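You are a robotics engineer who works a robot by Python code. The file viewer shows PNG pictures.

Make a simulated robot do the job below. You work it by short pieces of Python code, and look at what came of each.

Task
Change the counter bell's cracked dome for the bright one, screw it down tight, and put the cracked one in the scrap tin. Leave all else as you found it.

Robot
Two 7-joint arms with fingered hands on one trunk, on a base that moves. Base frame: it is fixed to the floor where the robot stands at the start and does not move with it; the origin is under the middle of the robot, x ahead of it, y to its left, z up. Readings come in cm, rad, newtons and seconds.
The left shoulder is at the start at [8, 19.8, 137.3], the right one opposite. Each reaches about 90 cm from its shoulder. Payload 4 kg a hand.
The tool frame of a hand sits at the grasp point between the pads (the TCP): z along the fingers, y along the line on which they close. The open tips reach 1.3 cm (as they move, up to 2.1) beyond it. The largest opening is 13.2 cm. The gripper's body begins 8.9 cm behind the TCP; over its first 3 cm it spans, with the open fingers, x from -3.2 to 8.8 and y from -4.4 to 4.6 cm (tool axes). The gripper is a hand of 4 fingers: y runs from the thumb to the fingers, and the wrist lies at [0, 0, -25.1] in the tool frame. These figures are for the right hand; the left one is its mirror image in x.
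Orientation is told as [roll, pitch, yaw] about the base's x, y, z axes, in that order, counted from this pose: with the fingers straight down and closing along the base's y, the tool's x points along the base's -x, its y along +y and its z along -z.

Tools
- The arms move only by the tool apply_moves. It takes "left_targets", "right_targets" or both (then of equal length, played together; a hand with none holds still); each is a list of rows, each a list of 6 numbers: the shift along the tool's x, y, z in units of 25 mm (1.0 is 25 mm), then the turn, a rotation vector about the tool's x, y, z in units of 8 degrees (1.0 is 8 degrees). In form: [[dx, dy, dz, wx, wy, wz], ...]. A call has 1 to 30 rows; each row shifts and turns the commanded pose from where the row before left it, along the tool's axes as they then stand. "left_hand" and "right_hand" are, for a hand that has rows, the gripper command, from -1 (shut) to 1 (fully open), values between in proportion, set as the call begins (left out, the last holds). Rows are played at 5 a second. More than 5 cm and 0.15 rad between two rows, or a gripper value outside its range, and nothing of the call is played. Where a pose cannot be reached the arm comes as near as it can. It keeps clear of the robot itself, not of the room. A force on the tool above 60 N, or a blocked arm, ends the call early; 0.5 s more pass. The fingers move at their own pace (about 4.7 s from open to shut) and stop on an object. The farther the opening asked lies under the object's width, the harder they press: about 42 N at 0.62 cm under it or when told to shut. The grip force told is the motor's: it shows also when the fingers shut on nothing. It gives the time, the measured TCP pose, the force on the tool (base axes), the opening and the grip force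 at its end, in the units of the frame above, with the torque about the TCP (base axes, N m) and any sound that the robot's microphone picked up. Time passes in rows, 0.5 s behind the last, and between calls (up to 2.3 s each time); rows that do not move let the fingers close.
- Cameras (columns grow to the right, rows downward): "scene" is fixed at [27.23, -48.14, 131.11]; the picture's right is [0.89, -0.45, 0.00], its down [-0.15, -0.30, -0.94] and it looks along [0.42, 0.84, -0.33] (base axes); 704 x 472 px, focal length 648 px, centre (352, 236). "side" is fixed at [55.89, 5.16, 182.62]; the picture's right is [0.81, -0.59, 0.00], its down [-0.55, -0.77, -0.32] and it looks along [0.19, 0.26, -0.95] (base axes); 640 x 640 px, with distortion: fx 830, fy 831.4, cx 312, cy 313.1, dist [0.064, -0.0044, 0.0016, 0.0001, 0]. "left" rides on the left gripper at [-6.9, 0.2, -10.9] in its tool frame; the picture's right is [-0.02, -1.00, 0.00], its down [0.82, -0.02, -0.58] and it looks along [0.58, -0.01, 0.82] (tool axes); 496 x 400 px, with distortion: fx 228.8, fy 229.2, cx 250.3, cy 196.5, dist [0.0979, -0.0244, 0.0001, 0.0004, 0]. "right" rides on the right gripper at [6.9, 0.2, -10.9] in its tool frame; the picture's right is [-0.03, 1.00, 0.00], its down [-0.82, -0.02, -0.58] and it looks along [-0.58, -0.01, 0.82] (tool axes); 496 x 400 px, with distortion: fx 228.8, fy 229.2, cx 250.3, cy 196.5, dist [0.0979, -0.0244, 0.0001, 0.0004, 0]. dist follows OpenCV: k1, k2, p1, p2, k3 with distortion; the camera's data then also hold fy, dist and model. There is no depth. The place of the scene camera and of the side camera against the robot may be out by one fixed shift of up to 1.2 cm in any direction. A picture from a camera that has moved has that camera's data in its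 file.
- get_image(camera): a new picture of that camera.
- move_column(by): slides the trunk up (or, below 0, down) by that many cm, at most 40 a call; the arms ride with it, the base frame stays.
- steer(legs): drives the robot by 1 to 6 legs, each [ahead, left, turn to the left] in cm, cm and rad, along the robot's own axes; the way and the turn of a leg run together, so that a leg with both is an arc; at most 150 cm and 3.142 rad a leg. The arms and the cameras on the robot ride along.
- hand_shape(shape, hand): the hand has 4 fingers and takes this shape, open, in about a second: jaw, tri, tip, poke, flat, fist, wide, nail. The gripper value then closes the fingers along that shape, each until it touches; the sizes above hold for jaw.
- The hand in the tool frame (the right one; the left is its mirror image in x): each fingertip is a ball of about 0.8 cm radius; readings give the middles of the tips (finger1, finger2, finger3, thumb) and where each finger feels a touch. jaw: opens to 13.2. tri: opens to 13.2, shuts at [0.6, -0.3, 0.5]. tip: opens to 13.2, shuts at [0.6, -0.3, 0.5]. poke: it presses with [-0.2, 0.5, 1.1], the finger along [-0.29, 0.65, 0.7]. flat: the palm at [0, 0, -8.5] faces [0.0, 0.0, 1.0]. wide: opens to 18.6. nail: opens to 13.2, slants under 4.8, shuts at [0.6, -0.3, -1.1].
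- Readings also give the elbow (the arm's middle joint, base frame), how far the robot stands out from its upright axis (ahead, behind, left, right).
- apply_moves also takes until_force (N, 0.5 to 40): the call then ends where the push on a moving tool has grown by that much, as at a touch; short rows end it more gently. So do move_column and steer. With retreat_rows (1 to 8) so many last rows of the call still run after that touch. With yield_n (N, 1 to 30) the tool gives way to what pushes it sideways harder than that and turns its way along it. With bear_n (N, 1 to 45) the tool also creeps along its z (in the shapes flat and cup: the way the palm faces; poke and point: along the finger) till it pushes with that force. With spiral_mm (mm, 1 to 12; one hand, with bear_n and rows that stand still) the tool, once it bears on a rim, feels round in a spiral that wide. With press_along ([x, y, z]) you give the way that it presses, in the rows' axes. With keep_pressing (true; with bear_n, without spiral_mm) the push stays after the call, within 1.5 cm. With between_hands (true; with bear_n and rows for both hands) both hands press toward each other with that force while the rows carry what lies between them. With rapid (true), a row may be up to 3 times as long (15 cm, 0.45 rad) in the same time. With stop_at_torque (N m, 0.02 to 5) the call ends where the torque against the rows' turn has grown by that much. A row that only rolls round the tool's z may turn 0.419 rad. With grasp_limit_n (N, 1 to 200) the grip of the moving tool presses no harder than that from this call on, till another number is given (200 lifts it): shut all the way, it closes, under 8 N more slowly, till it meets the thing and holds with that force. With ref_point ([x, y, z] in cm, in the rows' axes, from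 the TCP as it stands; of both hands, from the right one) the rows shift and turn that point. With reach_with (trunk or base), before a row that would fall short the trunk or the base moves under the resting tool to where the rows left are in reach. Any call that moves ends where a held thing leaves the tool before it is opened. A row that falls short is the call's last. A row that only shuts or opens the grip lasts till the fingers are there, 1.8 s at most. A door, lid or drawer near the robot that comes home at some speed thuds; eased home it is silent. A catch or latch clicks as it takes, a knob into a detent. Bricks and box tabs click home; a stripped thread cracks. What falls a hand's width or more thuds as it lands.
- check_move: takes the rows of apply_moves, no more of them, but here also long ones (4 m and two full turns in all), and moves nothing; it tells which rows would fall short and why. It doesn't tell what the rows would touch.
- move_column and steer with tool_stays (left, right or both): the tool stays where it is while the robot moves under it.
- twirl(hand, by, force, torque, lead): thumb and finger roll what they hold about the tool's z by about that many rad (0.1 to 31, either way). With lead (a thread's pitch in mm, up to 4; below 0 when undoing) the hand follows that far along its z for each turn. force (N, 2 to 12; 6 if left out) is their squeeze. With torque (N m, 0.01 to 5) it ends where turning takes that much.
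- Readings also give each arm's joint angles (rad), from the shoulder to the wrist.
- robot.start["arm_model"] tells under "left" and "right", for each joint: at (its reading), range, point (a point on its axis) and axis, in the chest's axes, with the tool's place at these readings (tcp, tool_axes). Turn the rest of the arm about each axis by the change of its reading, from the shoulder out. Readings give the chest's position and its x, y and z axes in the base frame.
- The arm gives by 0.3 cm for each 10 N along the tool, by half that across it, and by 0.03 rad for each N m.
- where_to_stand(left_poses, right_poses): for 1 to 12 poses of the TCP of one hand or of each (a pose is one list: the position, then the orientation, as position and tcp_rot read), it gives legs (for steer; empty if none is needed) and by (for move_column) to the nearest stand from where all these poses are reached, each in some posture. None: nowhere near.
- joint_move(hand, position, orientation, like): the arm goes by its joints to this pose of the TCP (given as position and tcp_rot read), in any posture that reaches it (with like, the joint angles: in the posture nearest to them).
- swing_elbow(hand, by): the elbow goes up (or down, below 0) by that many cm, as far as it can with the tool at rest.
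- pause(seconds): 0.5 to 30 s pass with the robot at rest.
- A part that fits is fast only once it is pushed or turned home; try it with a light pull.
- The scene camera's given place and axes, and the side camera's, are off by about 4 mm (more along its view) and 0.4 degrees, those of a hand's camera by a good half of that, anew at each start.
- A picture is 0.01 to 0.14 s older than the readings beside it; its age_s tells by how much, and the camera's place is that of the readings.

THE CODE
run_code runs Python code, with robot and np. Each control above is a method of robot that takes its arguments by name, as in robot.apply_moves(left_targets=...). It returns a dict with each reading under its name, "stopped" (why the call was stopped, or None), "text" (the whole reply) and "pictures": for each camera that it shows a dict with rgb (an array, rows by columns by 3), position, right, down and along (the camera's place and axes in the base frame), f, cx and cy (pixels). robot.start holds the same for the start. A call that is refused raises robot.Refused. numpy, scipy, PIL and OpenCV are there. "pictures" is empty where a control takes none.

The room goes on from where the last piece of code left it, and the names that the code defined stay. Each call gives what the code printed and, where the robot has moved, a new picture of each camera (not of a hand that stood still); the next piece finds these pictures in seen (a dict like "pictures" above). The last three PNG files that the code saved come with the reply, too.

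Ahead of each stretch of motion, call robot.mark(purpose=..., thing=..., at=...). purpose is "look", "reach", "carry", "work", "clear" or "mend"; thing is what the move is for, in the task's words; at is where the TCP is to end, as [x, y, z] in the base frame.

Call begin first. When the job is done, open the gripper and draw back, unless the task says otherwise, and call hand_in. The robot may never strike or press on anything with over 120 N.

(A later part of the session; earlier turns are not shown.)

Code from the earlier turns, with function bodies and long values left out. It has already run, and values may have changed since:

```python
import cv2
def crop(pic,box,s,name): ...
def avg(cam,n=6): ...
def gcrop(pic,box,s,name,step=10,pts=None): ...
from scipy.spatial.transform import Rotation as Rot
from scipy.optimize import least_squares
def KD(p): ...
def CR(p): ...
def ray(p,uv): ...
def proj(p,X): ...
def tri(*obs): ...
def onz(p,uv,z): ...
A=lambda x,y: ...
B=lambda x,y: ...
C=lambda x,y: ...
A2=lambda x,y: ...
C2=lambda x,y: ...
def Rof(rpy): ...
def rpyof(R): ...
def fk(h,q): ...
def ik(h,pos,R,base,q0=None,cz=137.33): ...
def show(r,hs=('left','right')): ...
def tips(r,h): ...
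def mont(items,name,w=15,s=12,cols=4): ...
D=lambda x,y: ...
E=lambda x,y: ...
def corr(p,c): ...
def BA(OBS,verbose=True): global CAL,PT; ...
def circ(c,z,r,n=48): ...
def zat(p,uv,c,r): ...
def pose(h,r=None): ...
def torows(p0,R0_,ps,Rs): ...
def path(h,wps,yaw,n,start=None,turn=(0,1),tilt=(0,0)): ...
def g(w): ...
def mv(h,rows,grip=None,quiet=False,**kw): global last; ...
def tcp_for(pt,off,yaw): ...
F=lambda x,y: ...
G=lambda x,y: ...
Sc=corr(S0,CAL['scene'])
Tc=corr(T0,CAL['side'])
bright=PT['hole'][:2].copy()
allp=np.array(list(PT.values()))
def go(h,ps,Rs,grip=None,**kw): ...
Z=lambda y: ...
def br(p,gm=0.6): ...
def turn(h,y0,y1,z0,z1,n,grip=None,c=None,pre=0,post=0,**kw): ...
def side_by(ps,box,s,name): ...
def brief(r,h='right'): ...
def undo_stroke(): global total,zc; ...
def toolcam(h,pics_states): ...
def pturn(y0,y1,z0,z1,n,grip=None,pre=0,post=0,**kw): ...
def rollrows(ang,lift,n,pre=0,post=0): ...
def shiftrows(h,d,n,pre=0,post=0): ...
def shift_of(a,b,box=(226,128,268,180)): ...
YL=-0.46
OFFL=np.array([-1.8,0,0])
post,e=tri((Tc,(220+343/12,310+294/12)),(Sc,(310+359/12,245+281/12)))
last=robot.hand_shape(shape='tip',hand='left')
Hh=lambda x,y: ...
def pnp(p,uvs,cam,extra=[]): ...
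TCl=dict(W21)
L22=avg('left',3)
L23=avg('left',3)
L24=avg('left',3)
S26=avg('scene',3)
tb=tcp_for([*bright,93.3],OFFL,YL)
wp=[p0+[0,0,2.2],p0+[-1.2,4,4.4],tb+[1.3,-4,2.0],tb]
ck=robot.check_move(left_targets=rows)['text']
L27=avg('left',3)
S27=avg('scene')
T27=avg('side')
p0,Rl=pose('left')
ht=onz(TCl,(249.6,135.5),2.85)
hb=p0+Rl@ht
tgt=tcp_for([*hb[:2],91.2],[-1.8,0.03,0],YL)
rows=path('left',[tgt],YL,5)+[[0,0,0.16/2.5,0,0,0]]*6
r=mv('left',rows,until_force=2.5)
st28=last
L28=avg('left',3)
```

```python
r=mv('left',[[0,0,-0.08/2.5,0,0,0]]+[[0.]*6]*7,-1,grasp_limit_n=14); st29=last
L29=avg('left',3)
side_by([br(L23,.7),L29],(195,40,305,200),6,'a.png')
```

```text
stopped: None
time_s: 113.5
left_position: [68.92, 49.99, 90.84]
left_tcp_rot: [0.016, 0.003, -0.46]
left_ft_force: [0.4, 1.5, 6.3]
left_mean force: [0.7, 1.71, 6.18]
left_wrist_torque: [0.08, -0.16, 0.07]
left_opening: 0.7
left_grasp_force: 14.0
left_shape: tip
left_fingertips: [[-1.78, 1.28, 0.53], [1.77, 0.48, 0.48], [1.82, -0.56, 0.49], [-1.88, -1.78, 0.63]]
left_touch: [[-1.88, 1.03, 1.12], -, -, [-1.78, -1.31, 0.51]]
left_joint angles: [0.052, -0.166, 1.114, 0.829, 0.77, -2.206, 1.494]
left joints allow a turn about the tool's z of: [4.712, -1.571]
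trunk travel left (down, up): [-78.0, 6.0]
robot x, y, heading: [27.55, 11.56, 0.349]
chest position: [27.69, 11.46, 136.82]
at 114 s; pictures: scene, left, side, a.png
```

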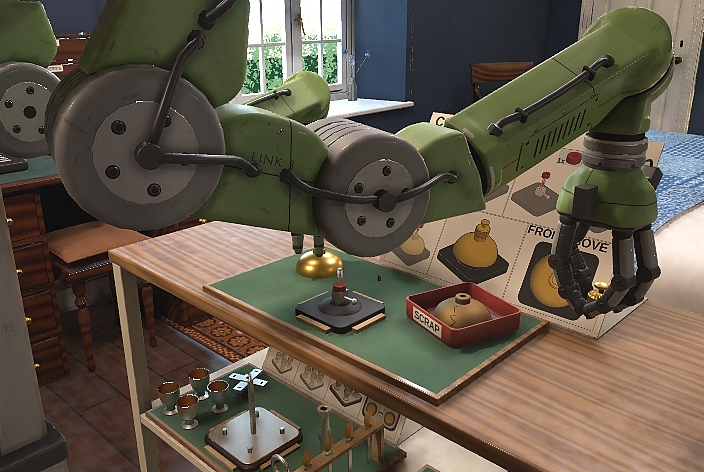

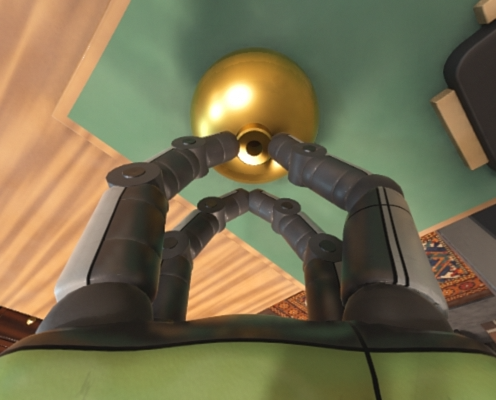

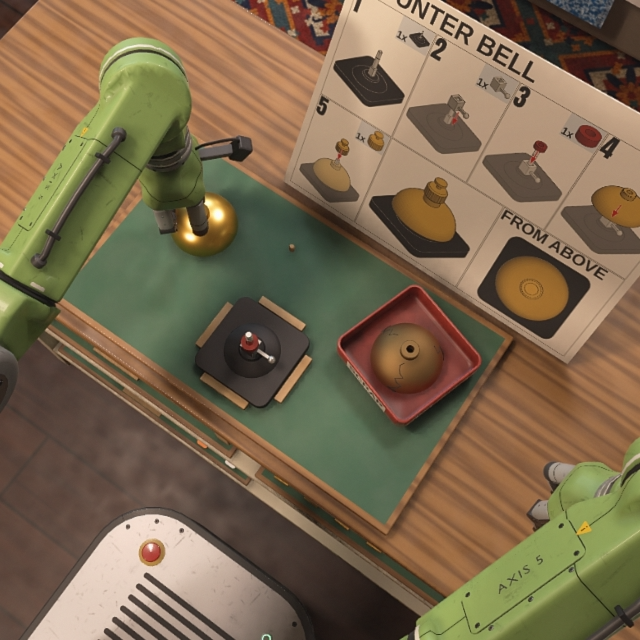

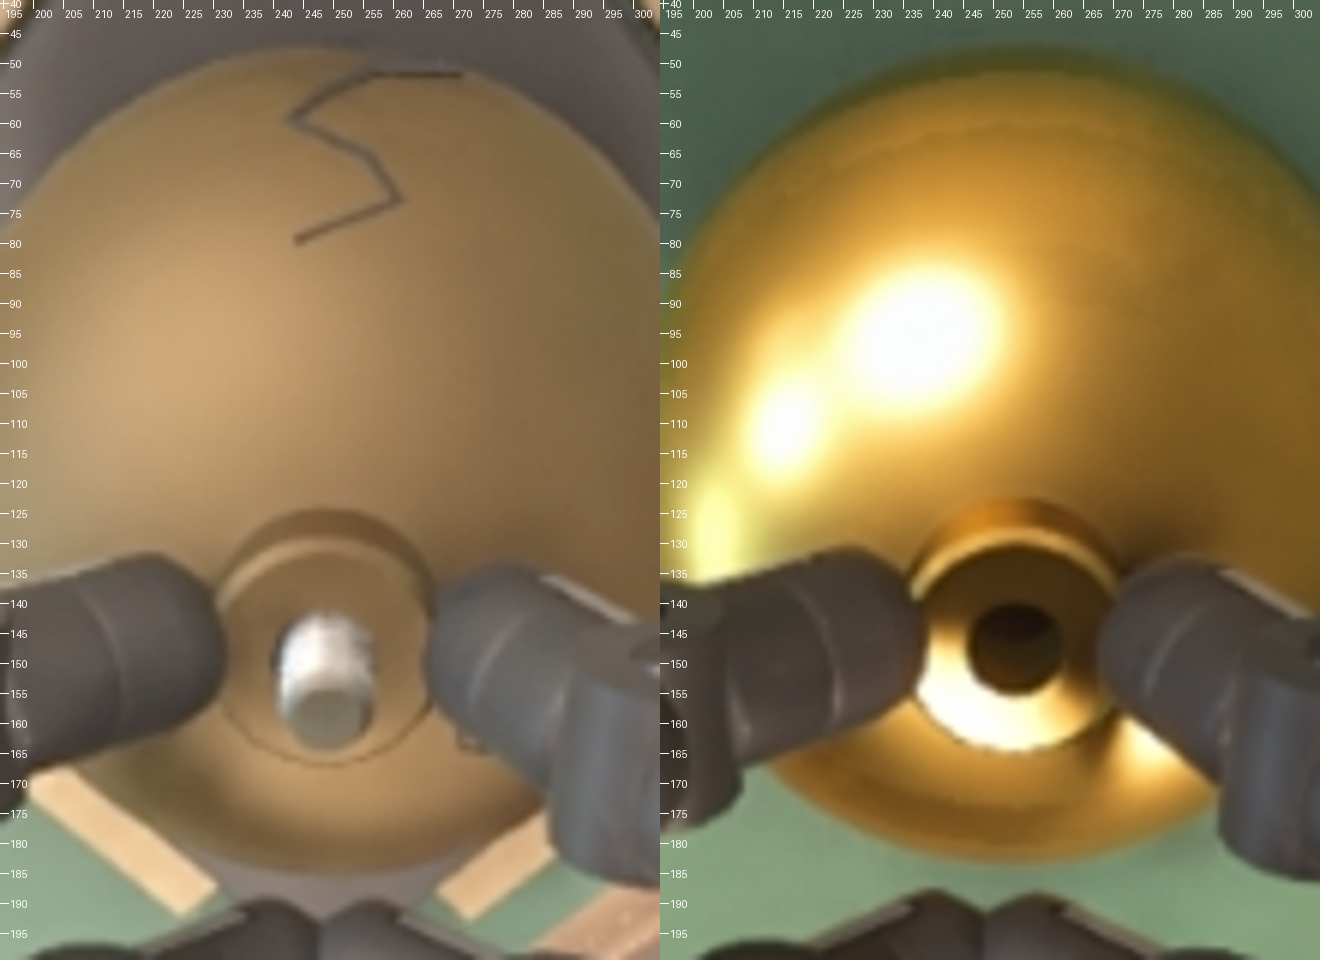

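```python
robot.mark(purpose='carry',thing="bright dome",at=list(tcp_for([*post[:2],92.7],OFFL,YL)))
r=mv('left',shiftrows('left',[0,0,1.3],5,post=3)); st30=last
L30=avg('left',3); S30=avg('scene')
side_by([br(L24,.7),L30],(185,40,315,200),5,'a.png'); side_by([S27,S30],(285,225,355,290),10,'b.png')
```

```text
stopped: None
time_s: 115.6
left_position: [68.73, 49.88, 91.71]
left_tcp_rot: [0.005, 0.01, -0.461]
left_ft_force: [-0.9, -0.3, -1.0]
left_mean force: [0.11, 0.32, -1.19]
left_wrist_torque: [-0.01, -0.01, 0.01]
left_opening: 0.66
left_grasp_force: 13.5
left_shape: tip
left_fingertips: [[-1.76, 1.43, 0.62], [1.77, 0.48, 0.48], [1.82, -0.56, 0.49], [-1.87, -1.58, 0.45]]
left_touch: [[-1.87, 0.9, 0.68], -, -, [-1.78, -1.1, 0.57]]
left_joint angles: [0.054, -0.171, 1.147, 0.815, 0.796, -2.246, 1.515]
left joints allow a turn about the tool's z of: [4.887, -1.571]
trunk travel left (down, up): [-78.0, 6.0]
robot x, y, heading: [27.55, 11.56, 0.349]
chest position: [27.76, 11.49, 136.82]
at 116 s; pictures: scene, left, side, a.png, b.png
```

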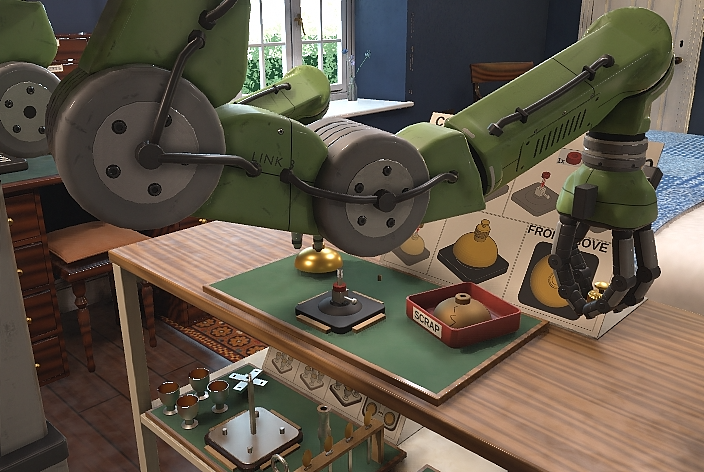

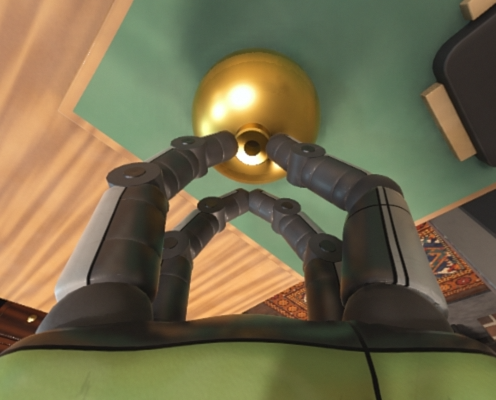

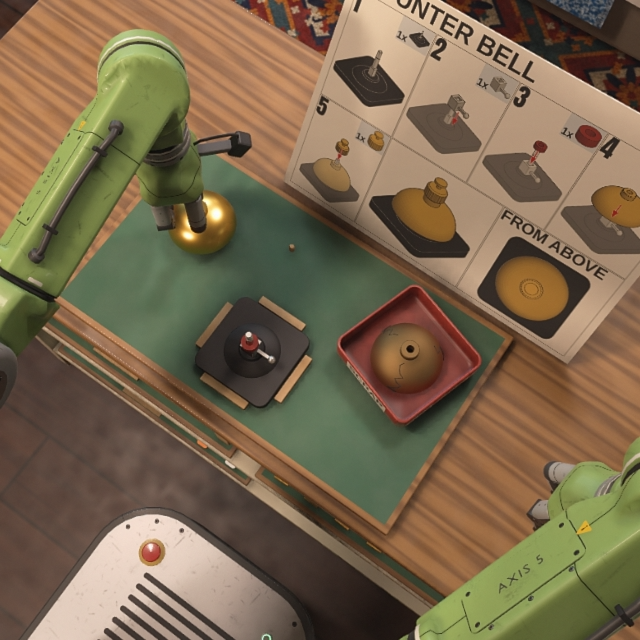

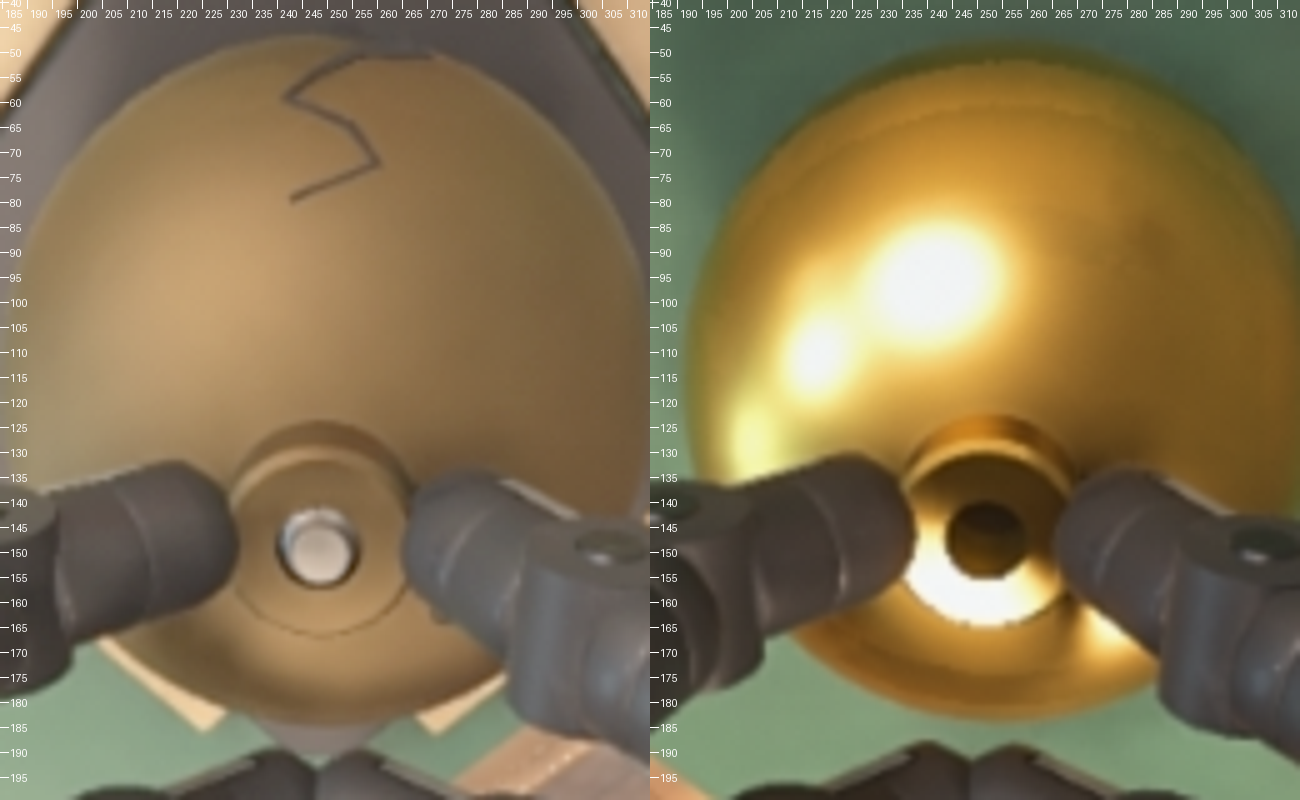

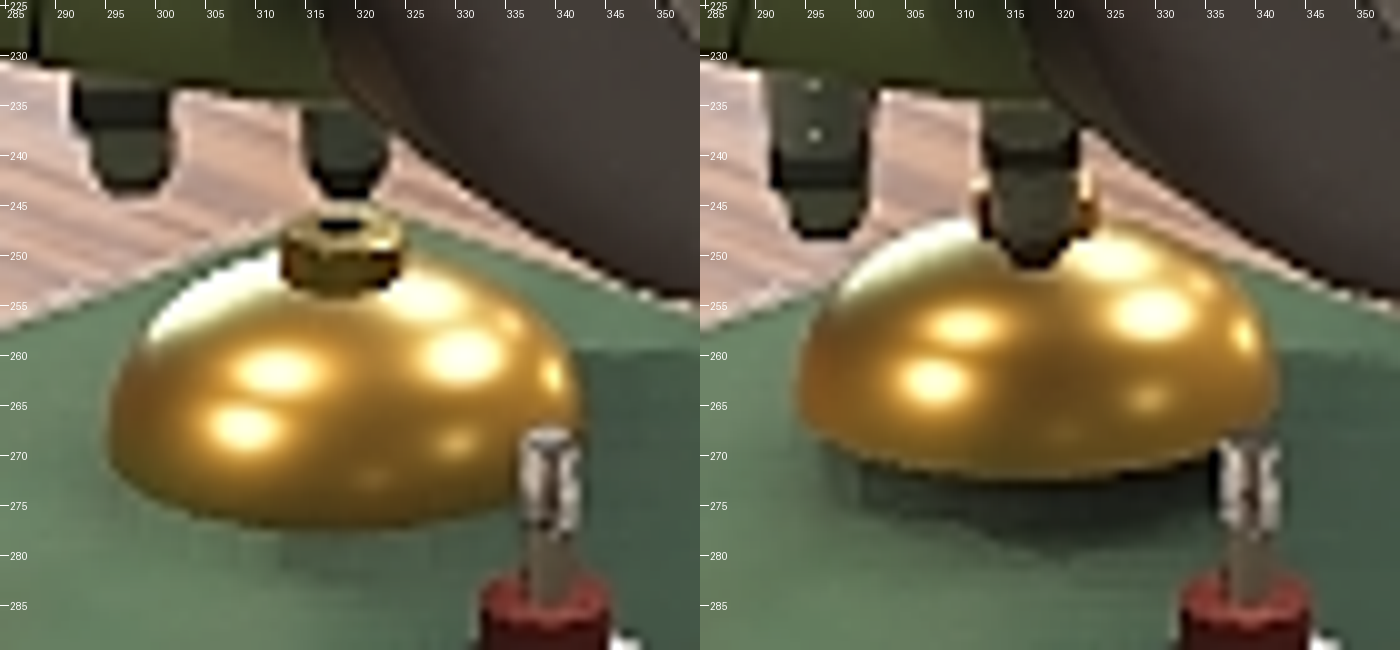

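```python
last=robot.pause(seconds=1.5); brief(last,'left')
L31=avg('left',4); print(shift_of(L30,L31,(240,120,265,168)),shift_of(L30,L31,(195,60,315,125)))
from scipy.ndimage import map_coordinates, gaussian_filter
def edge_pts(p,c,r0,r1,angs,ell=1.0):
    im=p['rgb'].astype(float); f=gaussian_filter((im[...,0]+im[...,1]*.3-1.5*im[...,2])/(im.sum(2)+20),.5); out=[]
    for a in np.radians(angs):
        rs=np.arange(r0,r1,.1); u=c[0]+rs*np.cos(a); v=c[1]+ell*rs*np.sin(a)
        gr=np.gradient(map_coordinates(f,[v-.5,u-.5],order=3)); i=np.argmin(gr); out.append((u[i],v[i]))
    return np.array(out)
DA,DC,DH=4.22,3.3,4.12
def fit_dome(cam,edge,hole,z0,a=DA,c=DC):
    def f(x):
        top=x[:3]; Rd=Rot.from_rotvec([x[3],x[4],0]).as_matrix(); cen=top+Rd@[0,0,DH]; res=[]
        for uv in edge:
            o,d=ray(cam,uv); o2=Rd.T@(o-cen)/[a,a,c]; d2=Rd.T@d/[a,a,c]; d2/=np.linalg.norm(d2)
            res.append((np.linalg.norm(np.cross(o2,d2))-1)*a*14/.5)
        return np.r_[res,(proj(cam,top)[0]-hole)/.15,(top[2]-z0)/.2]
    s=least_squares(f,[-1.8,0,z0,0,0],loss='soft_l1'); return s.x,np.std(s.fun)
angs=np.r_[np.arange(170,371,8)]
e28=edge_pts(L28,(249.5,115),58,73,np.r_[angs,np.arange(60,121,10)],1.05); e31=edge_pts(L31,(255,115),58,73,np.r_[angs,np.arange(70,121,10)],1.05)
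print('on mat',fit_dome(TCl,e28,(195+323/6,40+659/6),.3), 'true tilt',Rot.from_matrix(Rof(st28['left_tcp_rot']).T@Z(YL)).as_rotvec())
print('held',fit_dome(TCl,e31,(185+337/5,40+541/5),.45))
gcrop(L31,(185,40,325,200),6,'a.png',10,e31-.5)
```

```text
None position=[68.73, 49.88, 91.71] tcp_rot=[0.005, 0.01, -0.461] ft_force=[-0.6, 0.2, -1.3] mean force=[-0.01, 0.04, -1.14] wrist_torque=[0.02, -0.01, 0.02] opening=0.66 grasp_force=14.1 fingertips=[[-1.76, 1.43, 0.62], [1.77, 0.48, 0.48], [1.82, -0.56, 0.49], [-1.87, -1.58, 0.45]] [('left_touch', [[-1.88, 0.9, 0.72], None, None, [-1.81, -1.02, 0.62]]), ('right_touch', [[1.68, 1.17, 0.46], None, None, [1.73, -1.44, 0.49]])]
(array([-0.029, -0.011]), 1.0) (array([-0.013,  0.015]), 1.0)
on mat (array([-1.882,  0.081,  0.053,  0.011,  0.019]), np.float64(0.4541628408520491)) true tilt [ 0.004 -0.006 -0.002]
held (array([-1.836, -0.111,  0.381,  0.063,  0.022]), np.float64(0.31802289378020526))
at 117 s; pictures: scene, side, a.png
```

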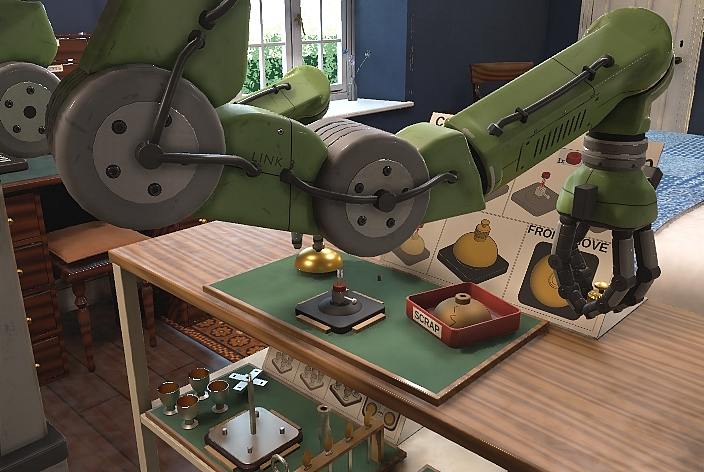

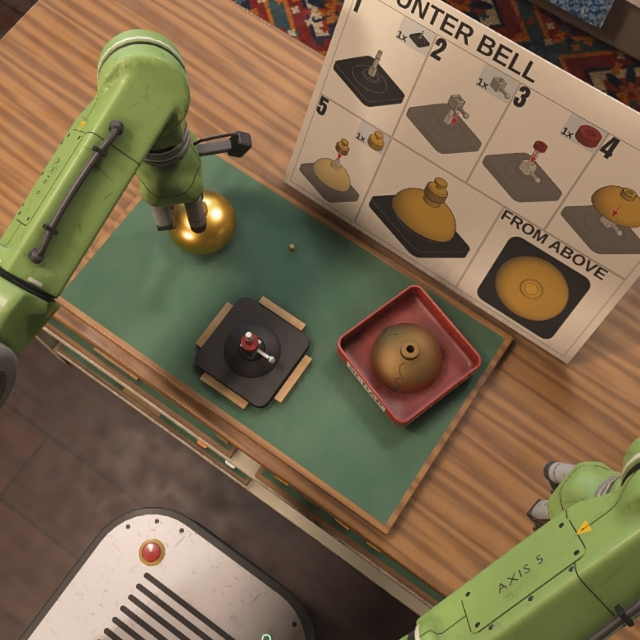

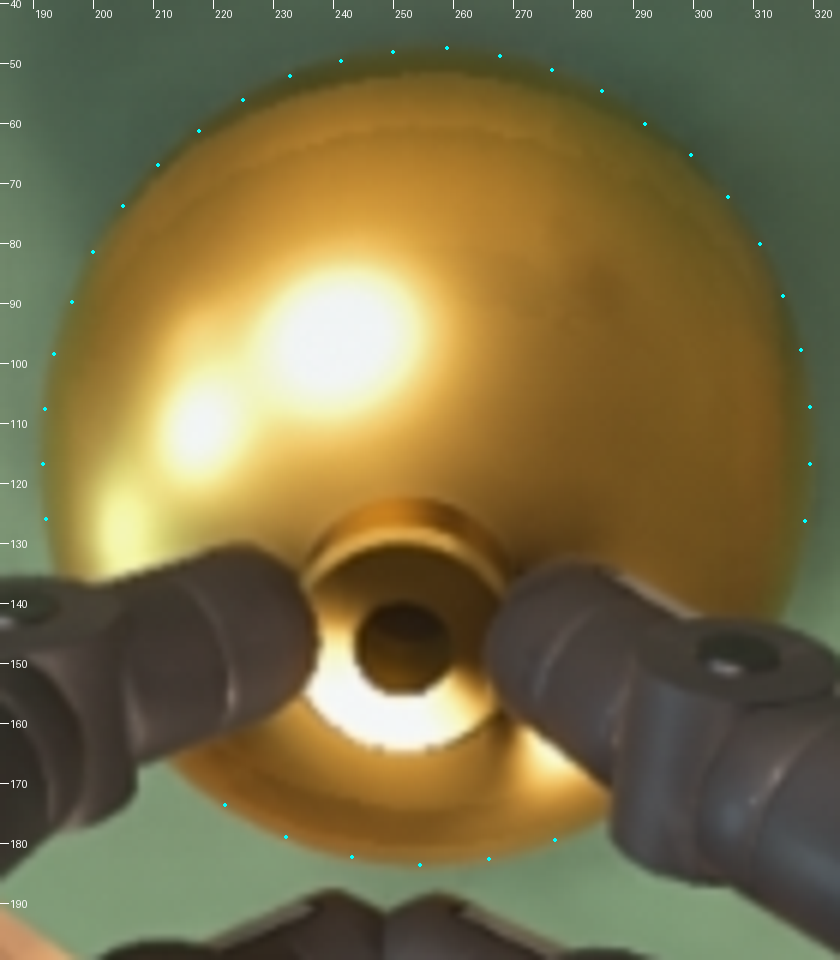

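```python
Rt=Z(YL)@Rot.from_rotvec([-0.055,0.002,0]).as_matrix(); et=rpyof(Rt); holeT=np.array([-1.81,-0.11,0.45])
p0=pose('left')[0]; tp_=np.array([*post[:2],96.0])-Rt@holeT; print(tp_,et)
wp=[p0+[-0.3,-1,3.5],p0+[-1.8,-7,7.6],tp_+[0.5,2,3.3],tp_+[0,0,1.8],tp_]
rows=path('left',wp,et[2],22,tilt=et[:2],turn=(0,.7)); ck=robot.check_move(left_targets=rows)['text']; print(ck); assert ck.startswith('every row')
robot.mark(purpose='carry',thing="bright dome",at=[*tp_[:2],92.9])
r=mv('left',rows); st32=last
L32=avg('left'); S32=avg('scene'); T32=avg('side')
gcrop(L32,(150,0,350,230),5,'a.png',10,proj(corr(L32,CAL['left']),allp)-.5)
gcrop(S32,(300,240,385,330),10,'b.png',10,proj(Sc,circ(post[:2],91.88,4.22))-.5); gcrop(T32,(200,290,300,390),9,'c.png',10,proj(Tc,circ(post[:2],91.88,4.22))-.5)
print(shift_of(L31,L32,(240,120,265,168)))
```

```text
[64.42  32.463 96.459] [ 0.055  0.002 -0.46 ]
every row is in reach
left fingertips at the last pose, as now bent (base frame): [[66.7, 32.9, 95.9], [63.1, 33.6, 96.0], [62.7, 32.8, 96.0], [65.5, 30.1, 95.9]]
stopped: stopped in row 3 (left hand): the held thing left the tool; the commanded pose is now the measured one
time_s: 118.1
left_position: [68.72, 49.62, 93.34]
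left_tcp_rot: [0.008, 0.007, -0.462]
left_ft_force: [0.0, 0.0, -0.2]
left_wrist_torque: [0.04, -0.04, 0.03]
left_opening: 0.15
left_grasp_force: 0.0
left_shape: tip
left_fingertips: [[-1.81, 0.47, 0.5], [1.88, 0.55, 0.52], [1.83, -0.72, 0.56], [-1.86, -1.03, 0.46]]
left_joint angles: [0.044, -0.192, 1.21, 0.806, 0.831, -2.299, 1.559]
left joints allow a turn about the tool's z of: [4.887, -1.571]
trunk travel left (down, up): [-77.7, 6.3]
robot x, y, heading: [27.55, 11.56, 0.349]
chest position: [27.74, 11.47, 136.82]
stopped in row 3 (left hand): the held thing left the tool; the commanded pose is now the measured one
Traceback (most recent call last):
  File "code56", line 10, in <module>
    print(shift_of(L31,L32,(240,120,265,168)))
          ~~~~~~~~^^^^^^^^^^^^^^^^^^^^^^^^^^^
  File "code38", line 5, in shift_of
    cc_,W=cv2.findTransformECC(A_[box[1]:box[3],box[0]:box[2]],B_,W,cv2.MOTION_TRANSLATION,(3,100,1e-6),None,1)
          ~~~~~~~~~~~~~~~~~~~~^^^^^^^^^^^^^^^^^^^^^^^^^^^^^^^^^^^^^^^^^^^^^^^^^^^^^^^^^^^^^^^^^^^^^^^^^^^^^^^^^
cv2.error: OpenCV(4.12.0) /io/opencv/modules/video/src/ecc.cpp:589: error: (-7:Iterations do not converge) The algorithm stopped before its convergence. The correlation is going to be minimized. Images may be uncorrelated or non-overlapped in function 'findTransformECC'
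at 118 s; pictures: scene, left, side, a.png, b.png, c.png
```

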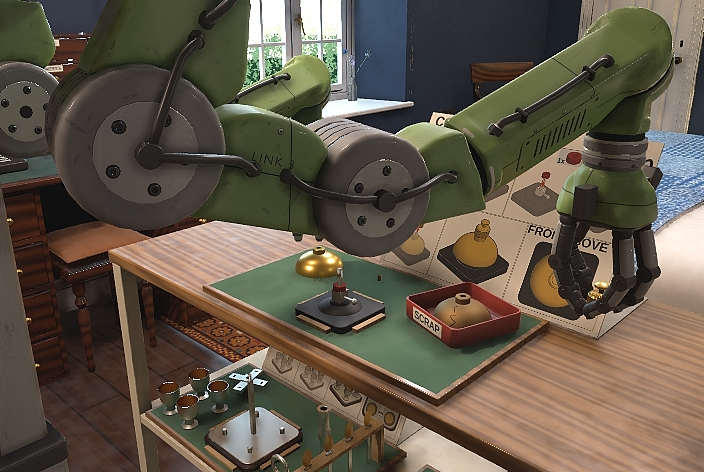

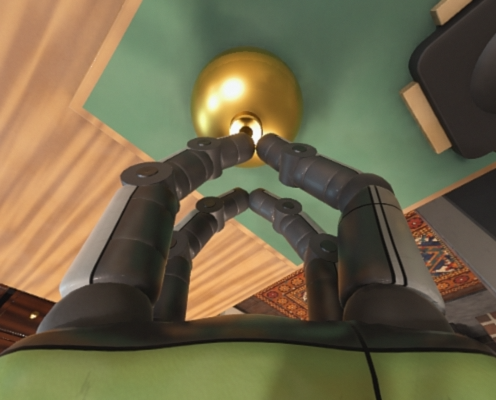

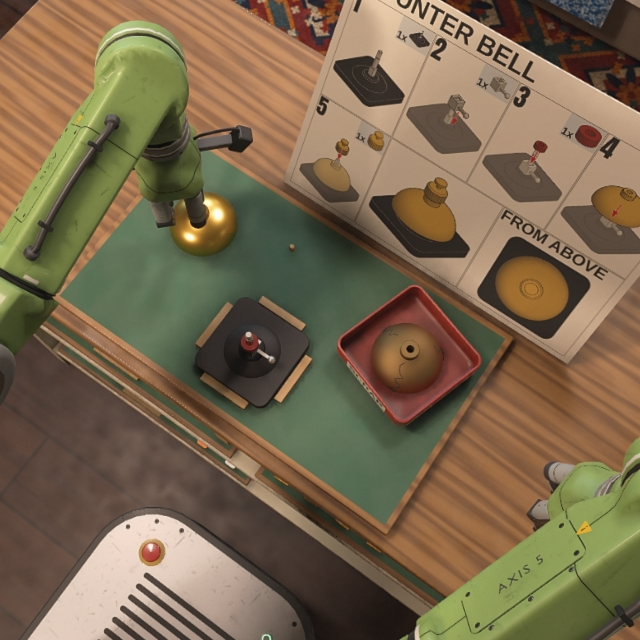

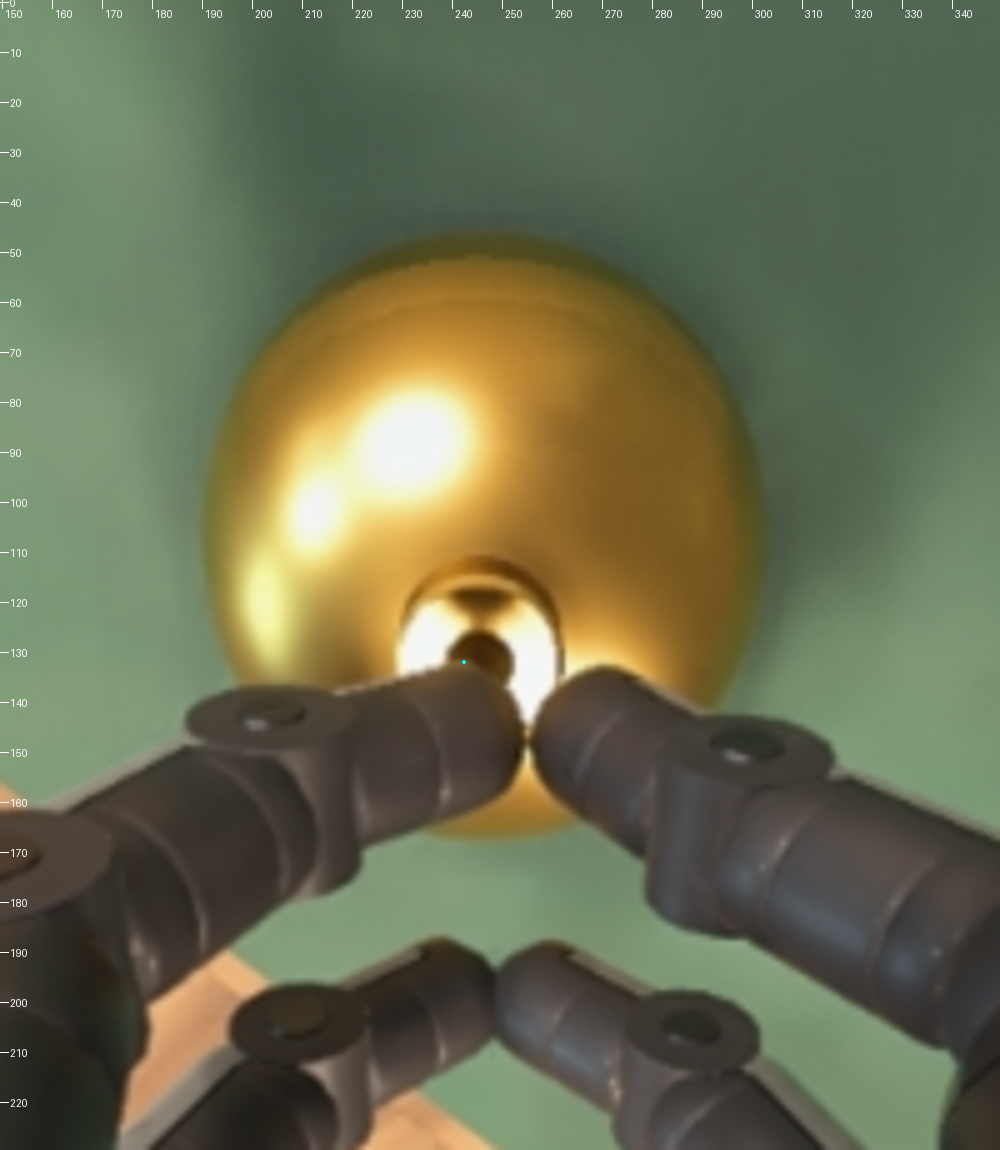

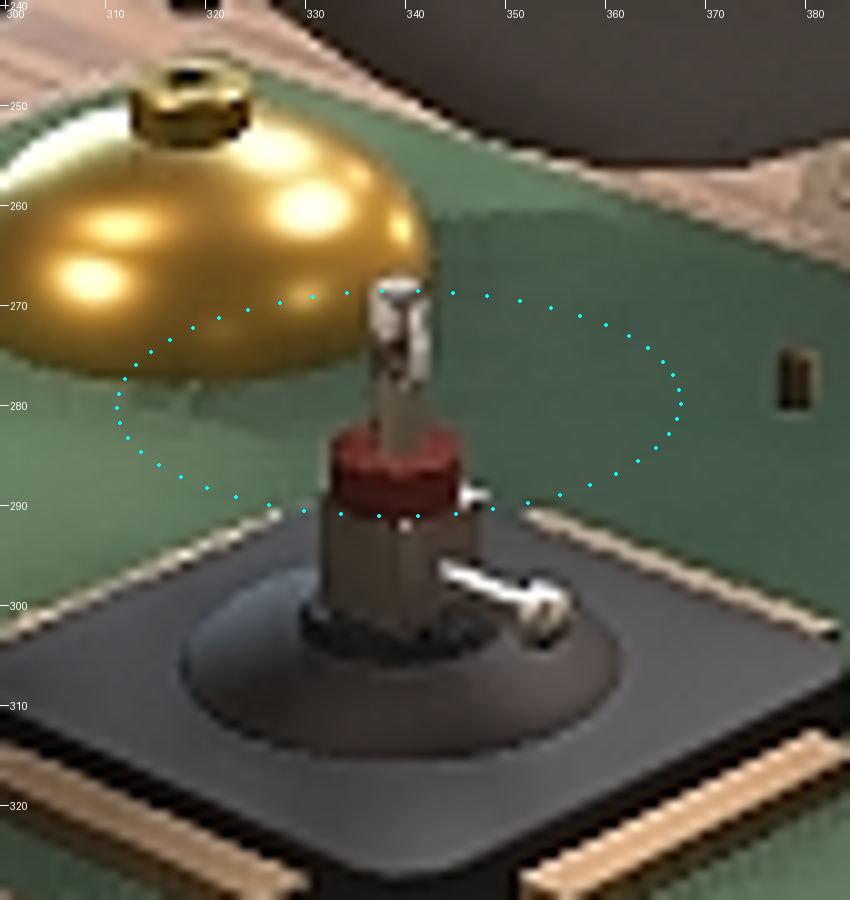

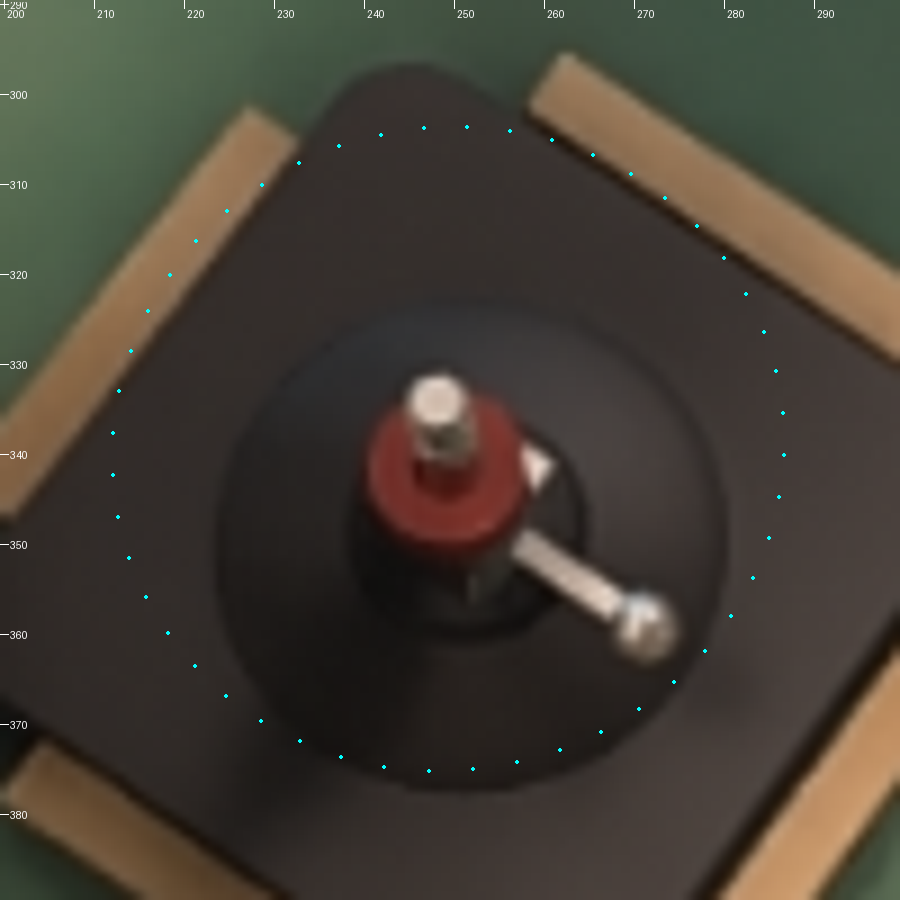

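```python
p0,Rl=pose('left'); ht=onz(TCl,(246.1,132.7),2.9); hb=p0+Rl@ht; print(hb, onz(Sc,(318.8,247.7),90.45))
tgt=np.array([*hb[:2],87.85])
robot.mark(purpose='mend',thing="bright dome",at=list(tgt))
mid=np.array([*hb[:2],91.6])
rows=path('left',[mid],YL,15)+path('left',[tgt+[0,0,.6]],YL,6,start=(mid,Z(YL)))+[[0,0,0.2/2.5,0,0,0]]*3
ck=robot.check_move(left_targets=rows)['text']; print(ck); assert ck.startswith('every row')
r=mv('left',rows,g(9.2),until_force=3); st33=last
L33=avg('left',3); S33=avg('scene'); T33=avg('side')
gcrop(L33,(130,60,370,260),5,'a.png',10,proj(TCl,np.vstack([circ([0,0],1.55,4.22),[0,0,1.55-4.12]]))-.5); gcrop(S33,(275,225,365,295),10,'b.png')
```

```text
[70.406 49.085 90.43 ] [70.377 48.988 90.45 ]
every row is in reach
left fingertips at the last pose, as now bent (base frame): [[72.2, 48.6, 87.4], [69.0, 50.2, 87.3], [68.5, 49.1, 87.3], [71.6, 47.1, 87.4]]
stopped: None
time_s: 124.8
left_position: [70.47, 48.85, 87.96]
left_tcp_rot: [-0.005, 0.001, -0.462]
left_ft_force: [0.7, -0.1, 0.1]
left_wrist_torque: [-0.01, -0.01, -0.03]
left_opening: 9.16
left_grasp_force: 0.0
left_shape: tip
left_fingertips: [[-1.8, 5.41, 0.51], [1.74, 5.34, 0.62], [1.84, -5.39, 0.6], [-1.93, -5.45, 0.49]]
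left_joint angles: [0.024, -0.086, 1.021, 0.761, 0.719, -2.1, 1.457]
left joints allow a turn about the tool's z of: [4.538, -1.571]
trunk travel left (down, up): [-77.7, 6.3]
robot x, y, heading: [27.55, 11.56, 0.349]
chest position: [27.76, 11.48, 136.82]
at 125 s; pictures: scene, left, side, a.png, b.png
```

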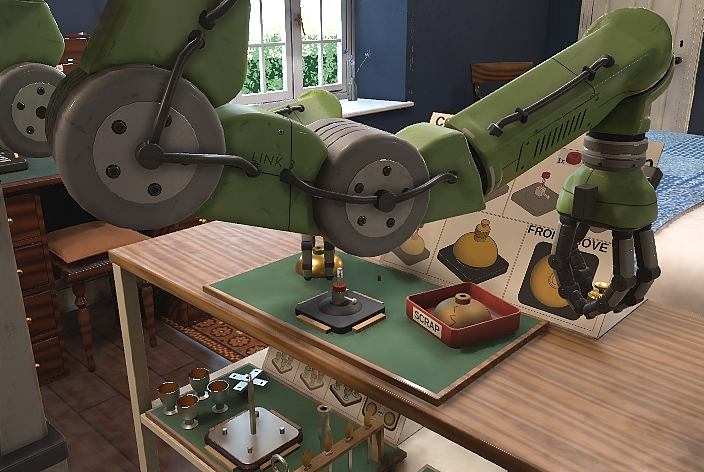

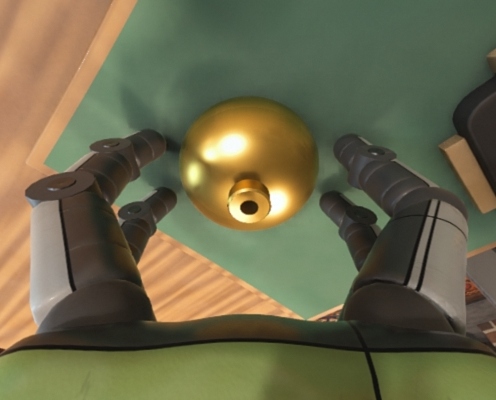

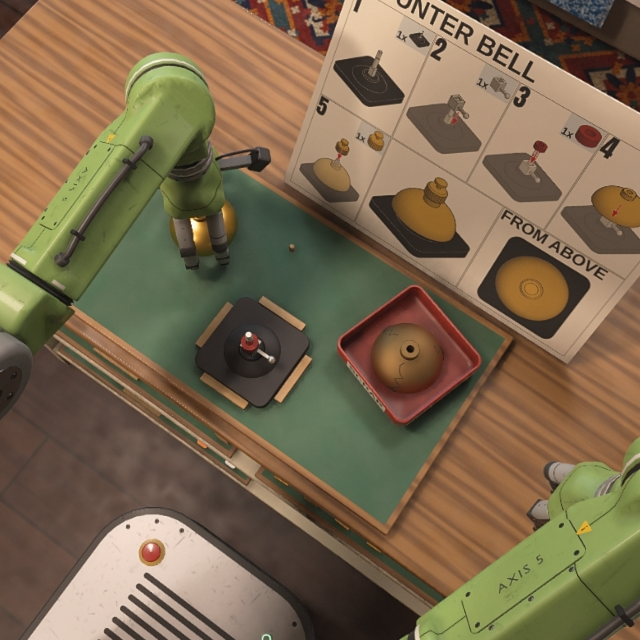

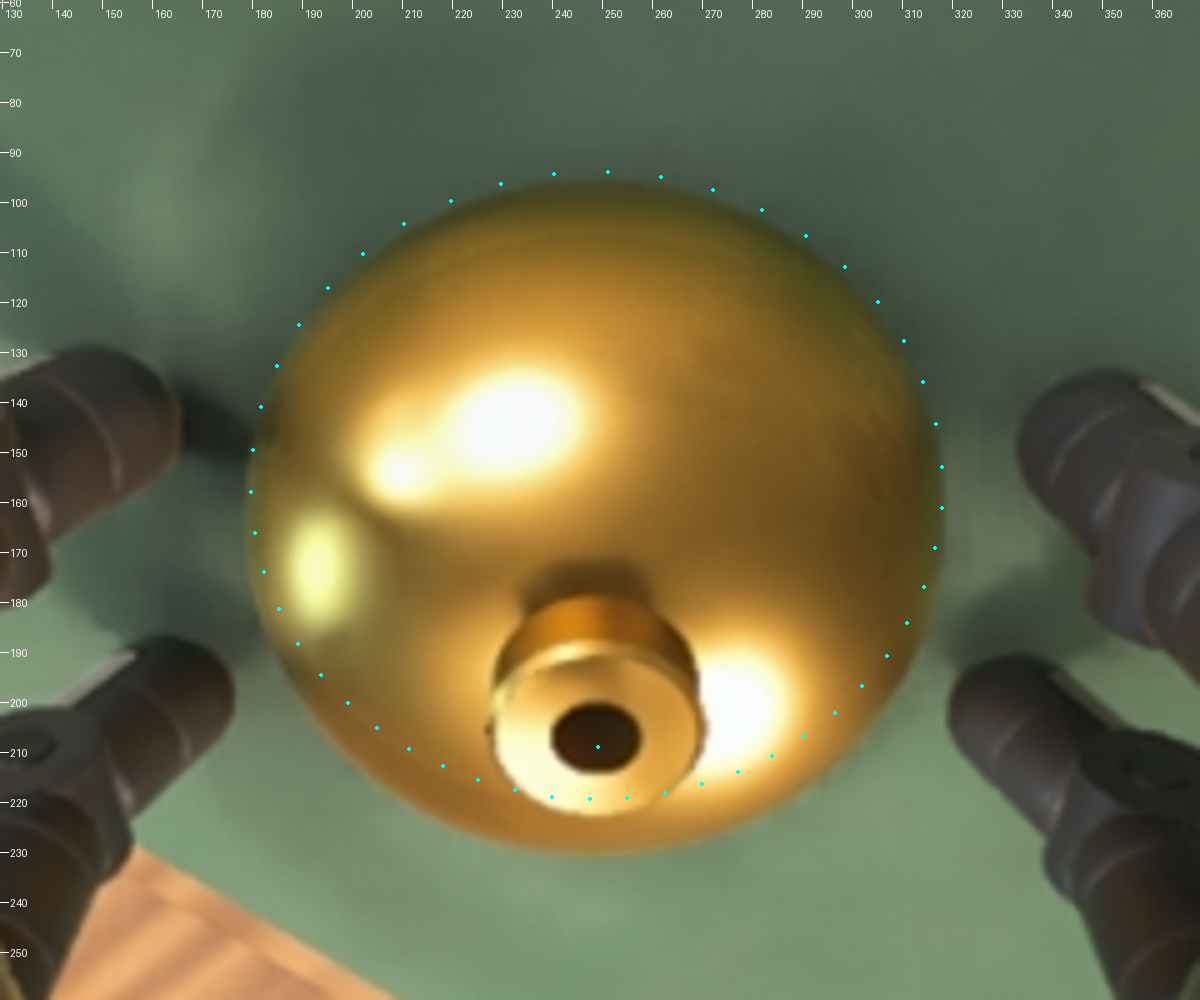

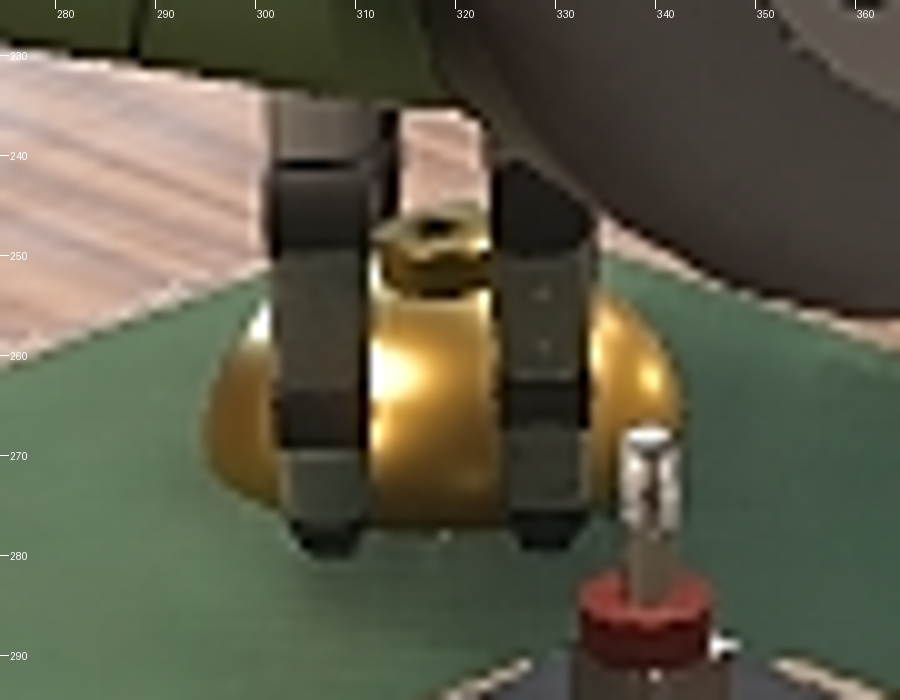

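```python
r=mv('left',[[0,0,0.2/2.5,0,0,0]]+[[0.]*6]*7,-1,grasp_limit_n=16); st34=last
L34=avg('left',3); side_by([L33,L34],(140,80,360,240),3,'a.png')
```

```text
stopped: None
time_s: 126.9
left_position: [70.38, 49.07, 87.78]
left_tcp_rot: [-0.005, 0.001, -0.46]
left_ft_force: [0.5, 0.1, 2.5]
left_mean force: [0.01, 0.32, 1.08]
left_wrist_torque: [0.01, 0.03, 0.07]
left_opening: 6.41
left_grasp_force: 15.8
left_shape: tip
left_fingertips: [[-1.76, 3.9, 0.47], [1.8, 4.06, 0.52], [1.79, -4.05, 0.46], [-1.87, -4.08, 0.46]]
left_touch: [[-1.59, 3.45, 0.57], [1.65, 3.72, 0.6], [1.59, -3.59, 0.55], [-1.56, -3.72, 0.61]]
left_joint angles: [0.026, -0.084, 1.014, 0.759, 0.716, -2.091, 1.452]
left joints allow a turn about the tool's z of: [4.538, -1.571]
trunk travel left (down, up): [-77.7, 6.3]
robot x, y, heading: [27.55, 11.56, 0.349]
chest position: [27.73, 11.46, 136.82]
at 127 s; pictures: scene, left, side, a.png
```

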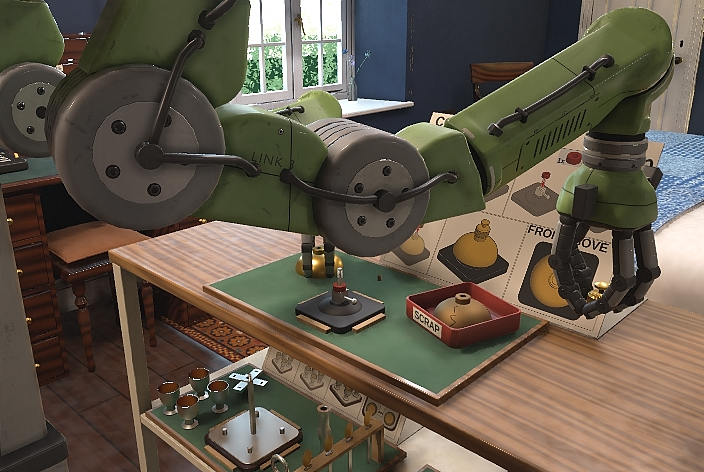

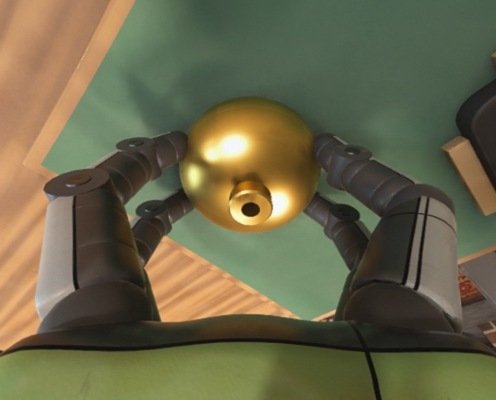

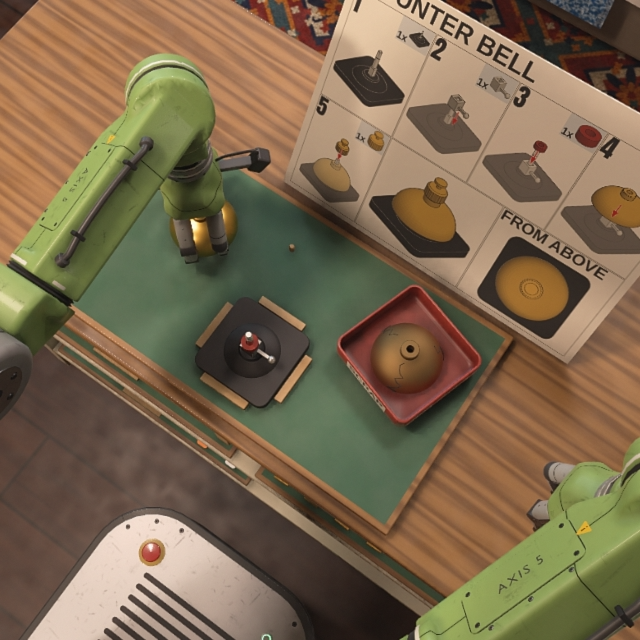

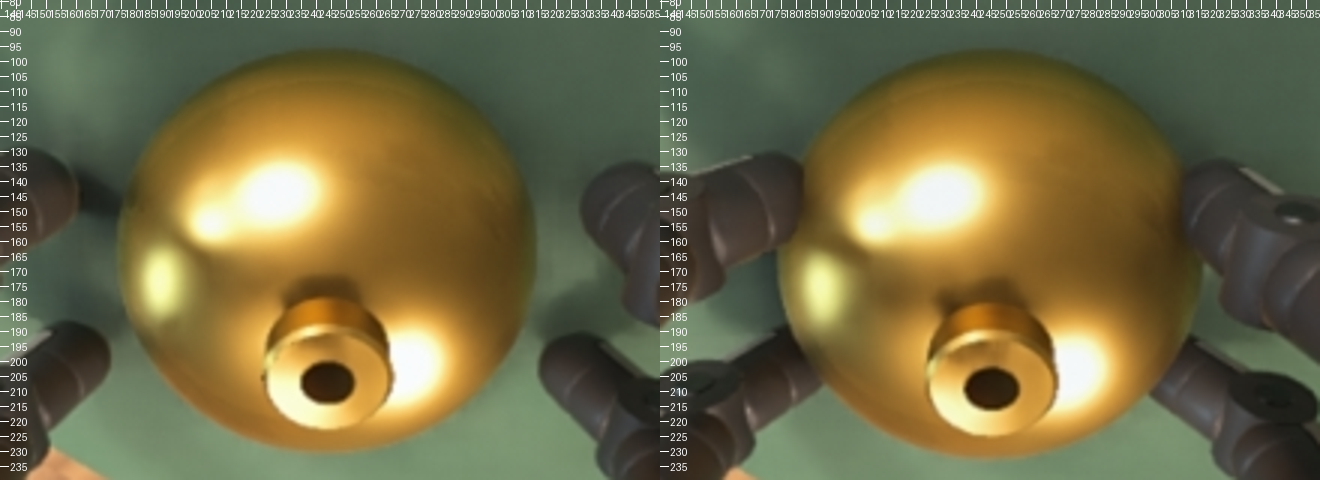

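```python
robot.mark(purpose='carry',thing="bright dome",at=[*post[:2],89.8])
r=mv('left',shiftrows('left',[0,0,1.4],3,post=3)); st35=last
L35=avg('left',3); side_by([L34,L35],(170,85,330,245),4,'a.png')
print(shift_of(L34,L35,(225,178,275,228)),shift_of(L34,L35,(200,100,300,170)))
angs=np.r_[np.arange(215,326,8),np.arange(50,140,8)]
e34=edge_pts(L34,(250.5,164),62,76,angs); e35=edge_pts(L35,(250.5,164),62,76,angs)
def holec(p,c,w=13):
    im=p['rgb'].astype(float)[...,0]; out=[]
    for a in np.linspace(0,2*np.pi,36,endpoint=False):
        rs=np.arange(4,w,.05); u=c[0]+rs*np.cos(a); v=c[1]+rs*np.sin(a)
        i=np.argmax(np.gradient(map_coordinates(im,[v-.5,u-.5],order=3))); out.append((u[i],v[i]))
    return np.array(cv2.fitEllipse(np.array(out,np.float32))[0])
h34=holec(L34,(250.7,209.5)); h35=holec(L35,(250.7,209.5)); print(h34,h35)
print(fit_dome(TCl,e34,h34,-2.6),fit_dome(TCl,e35,h35,-2.6),Rot.from_matrix(Rof(st34['left_tcp_rot']).T@Z(YL)).as_rotvec())
```

```text
stopped: None
time_s: 128.6
left_position: [70.48, 49.09, 89.05]
left_tcp_rot: [-0.005, 0.001, -0.462]
left_ft_force: [-0.4, -0.4, -0.8]
left_mean force: [0.01, -0.02, -1.14]
left_wrist_torque: [0.01, 0.01, 0.02]
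left_opening: 5.97
left_grasp_force: 16.2
left_shape: tip
left_fingertips: [[-1.79, 3.57, 0.48], [1.79, 3.7, 0.56], [1.82, -3.9, 0.44], [-1.94, -3.82, 0.57]]
left_touch: [[-1.61, 3.21, 0.58], [1.6, 3.32, 0.73], [1.6, -3.55, 0.65], [-1.73, -3.42, 0.61]]
left_joint angles: [0.026, -0.094, 1.056, 0.757, 0.74, -2.135, 1.477]
left joints allow a turn about the tool's z of: [4.712, -1.571]
trunk travel left (down, up): [-77.7, 6.3]
robot x, y, heading: [27.55, 11.56, 0.349]
chest position: [27.77, 11.49, 136.82]
(array([ 0.658, -7.827]), 0.909) (array([ 2.364, -5.513]), 0.996)
[250.645 209.723] [249.686 206.572]
(array([-4.566,  0.116, -8.377, -0.032,  2.748]), np.float64(5.353796568553042)) (array([-4.585,  0.131, -8.322,  0.003,  2.739]), np.float64(5.296542534630774)) [-0.005 -0.001  0.   ]
at 129 s; pictures: scene, left, side, a.png
```

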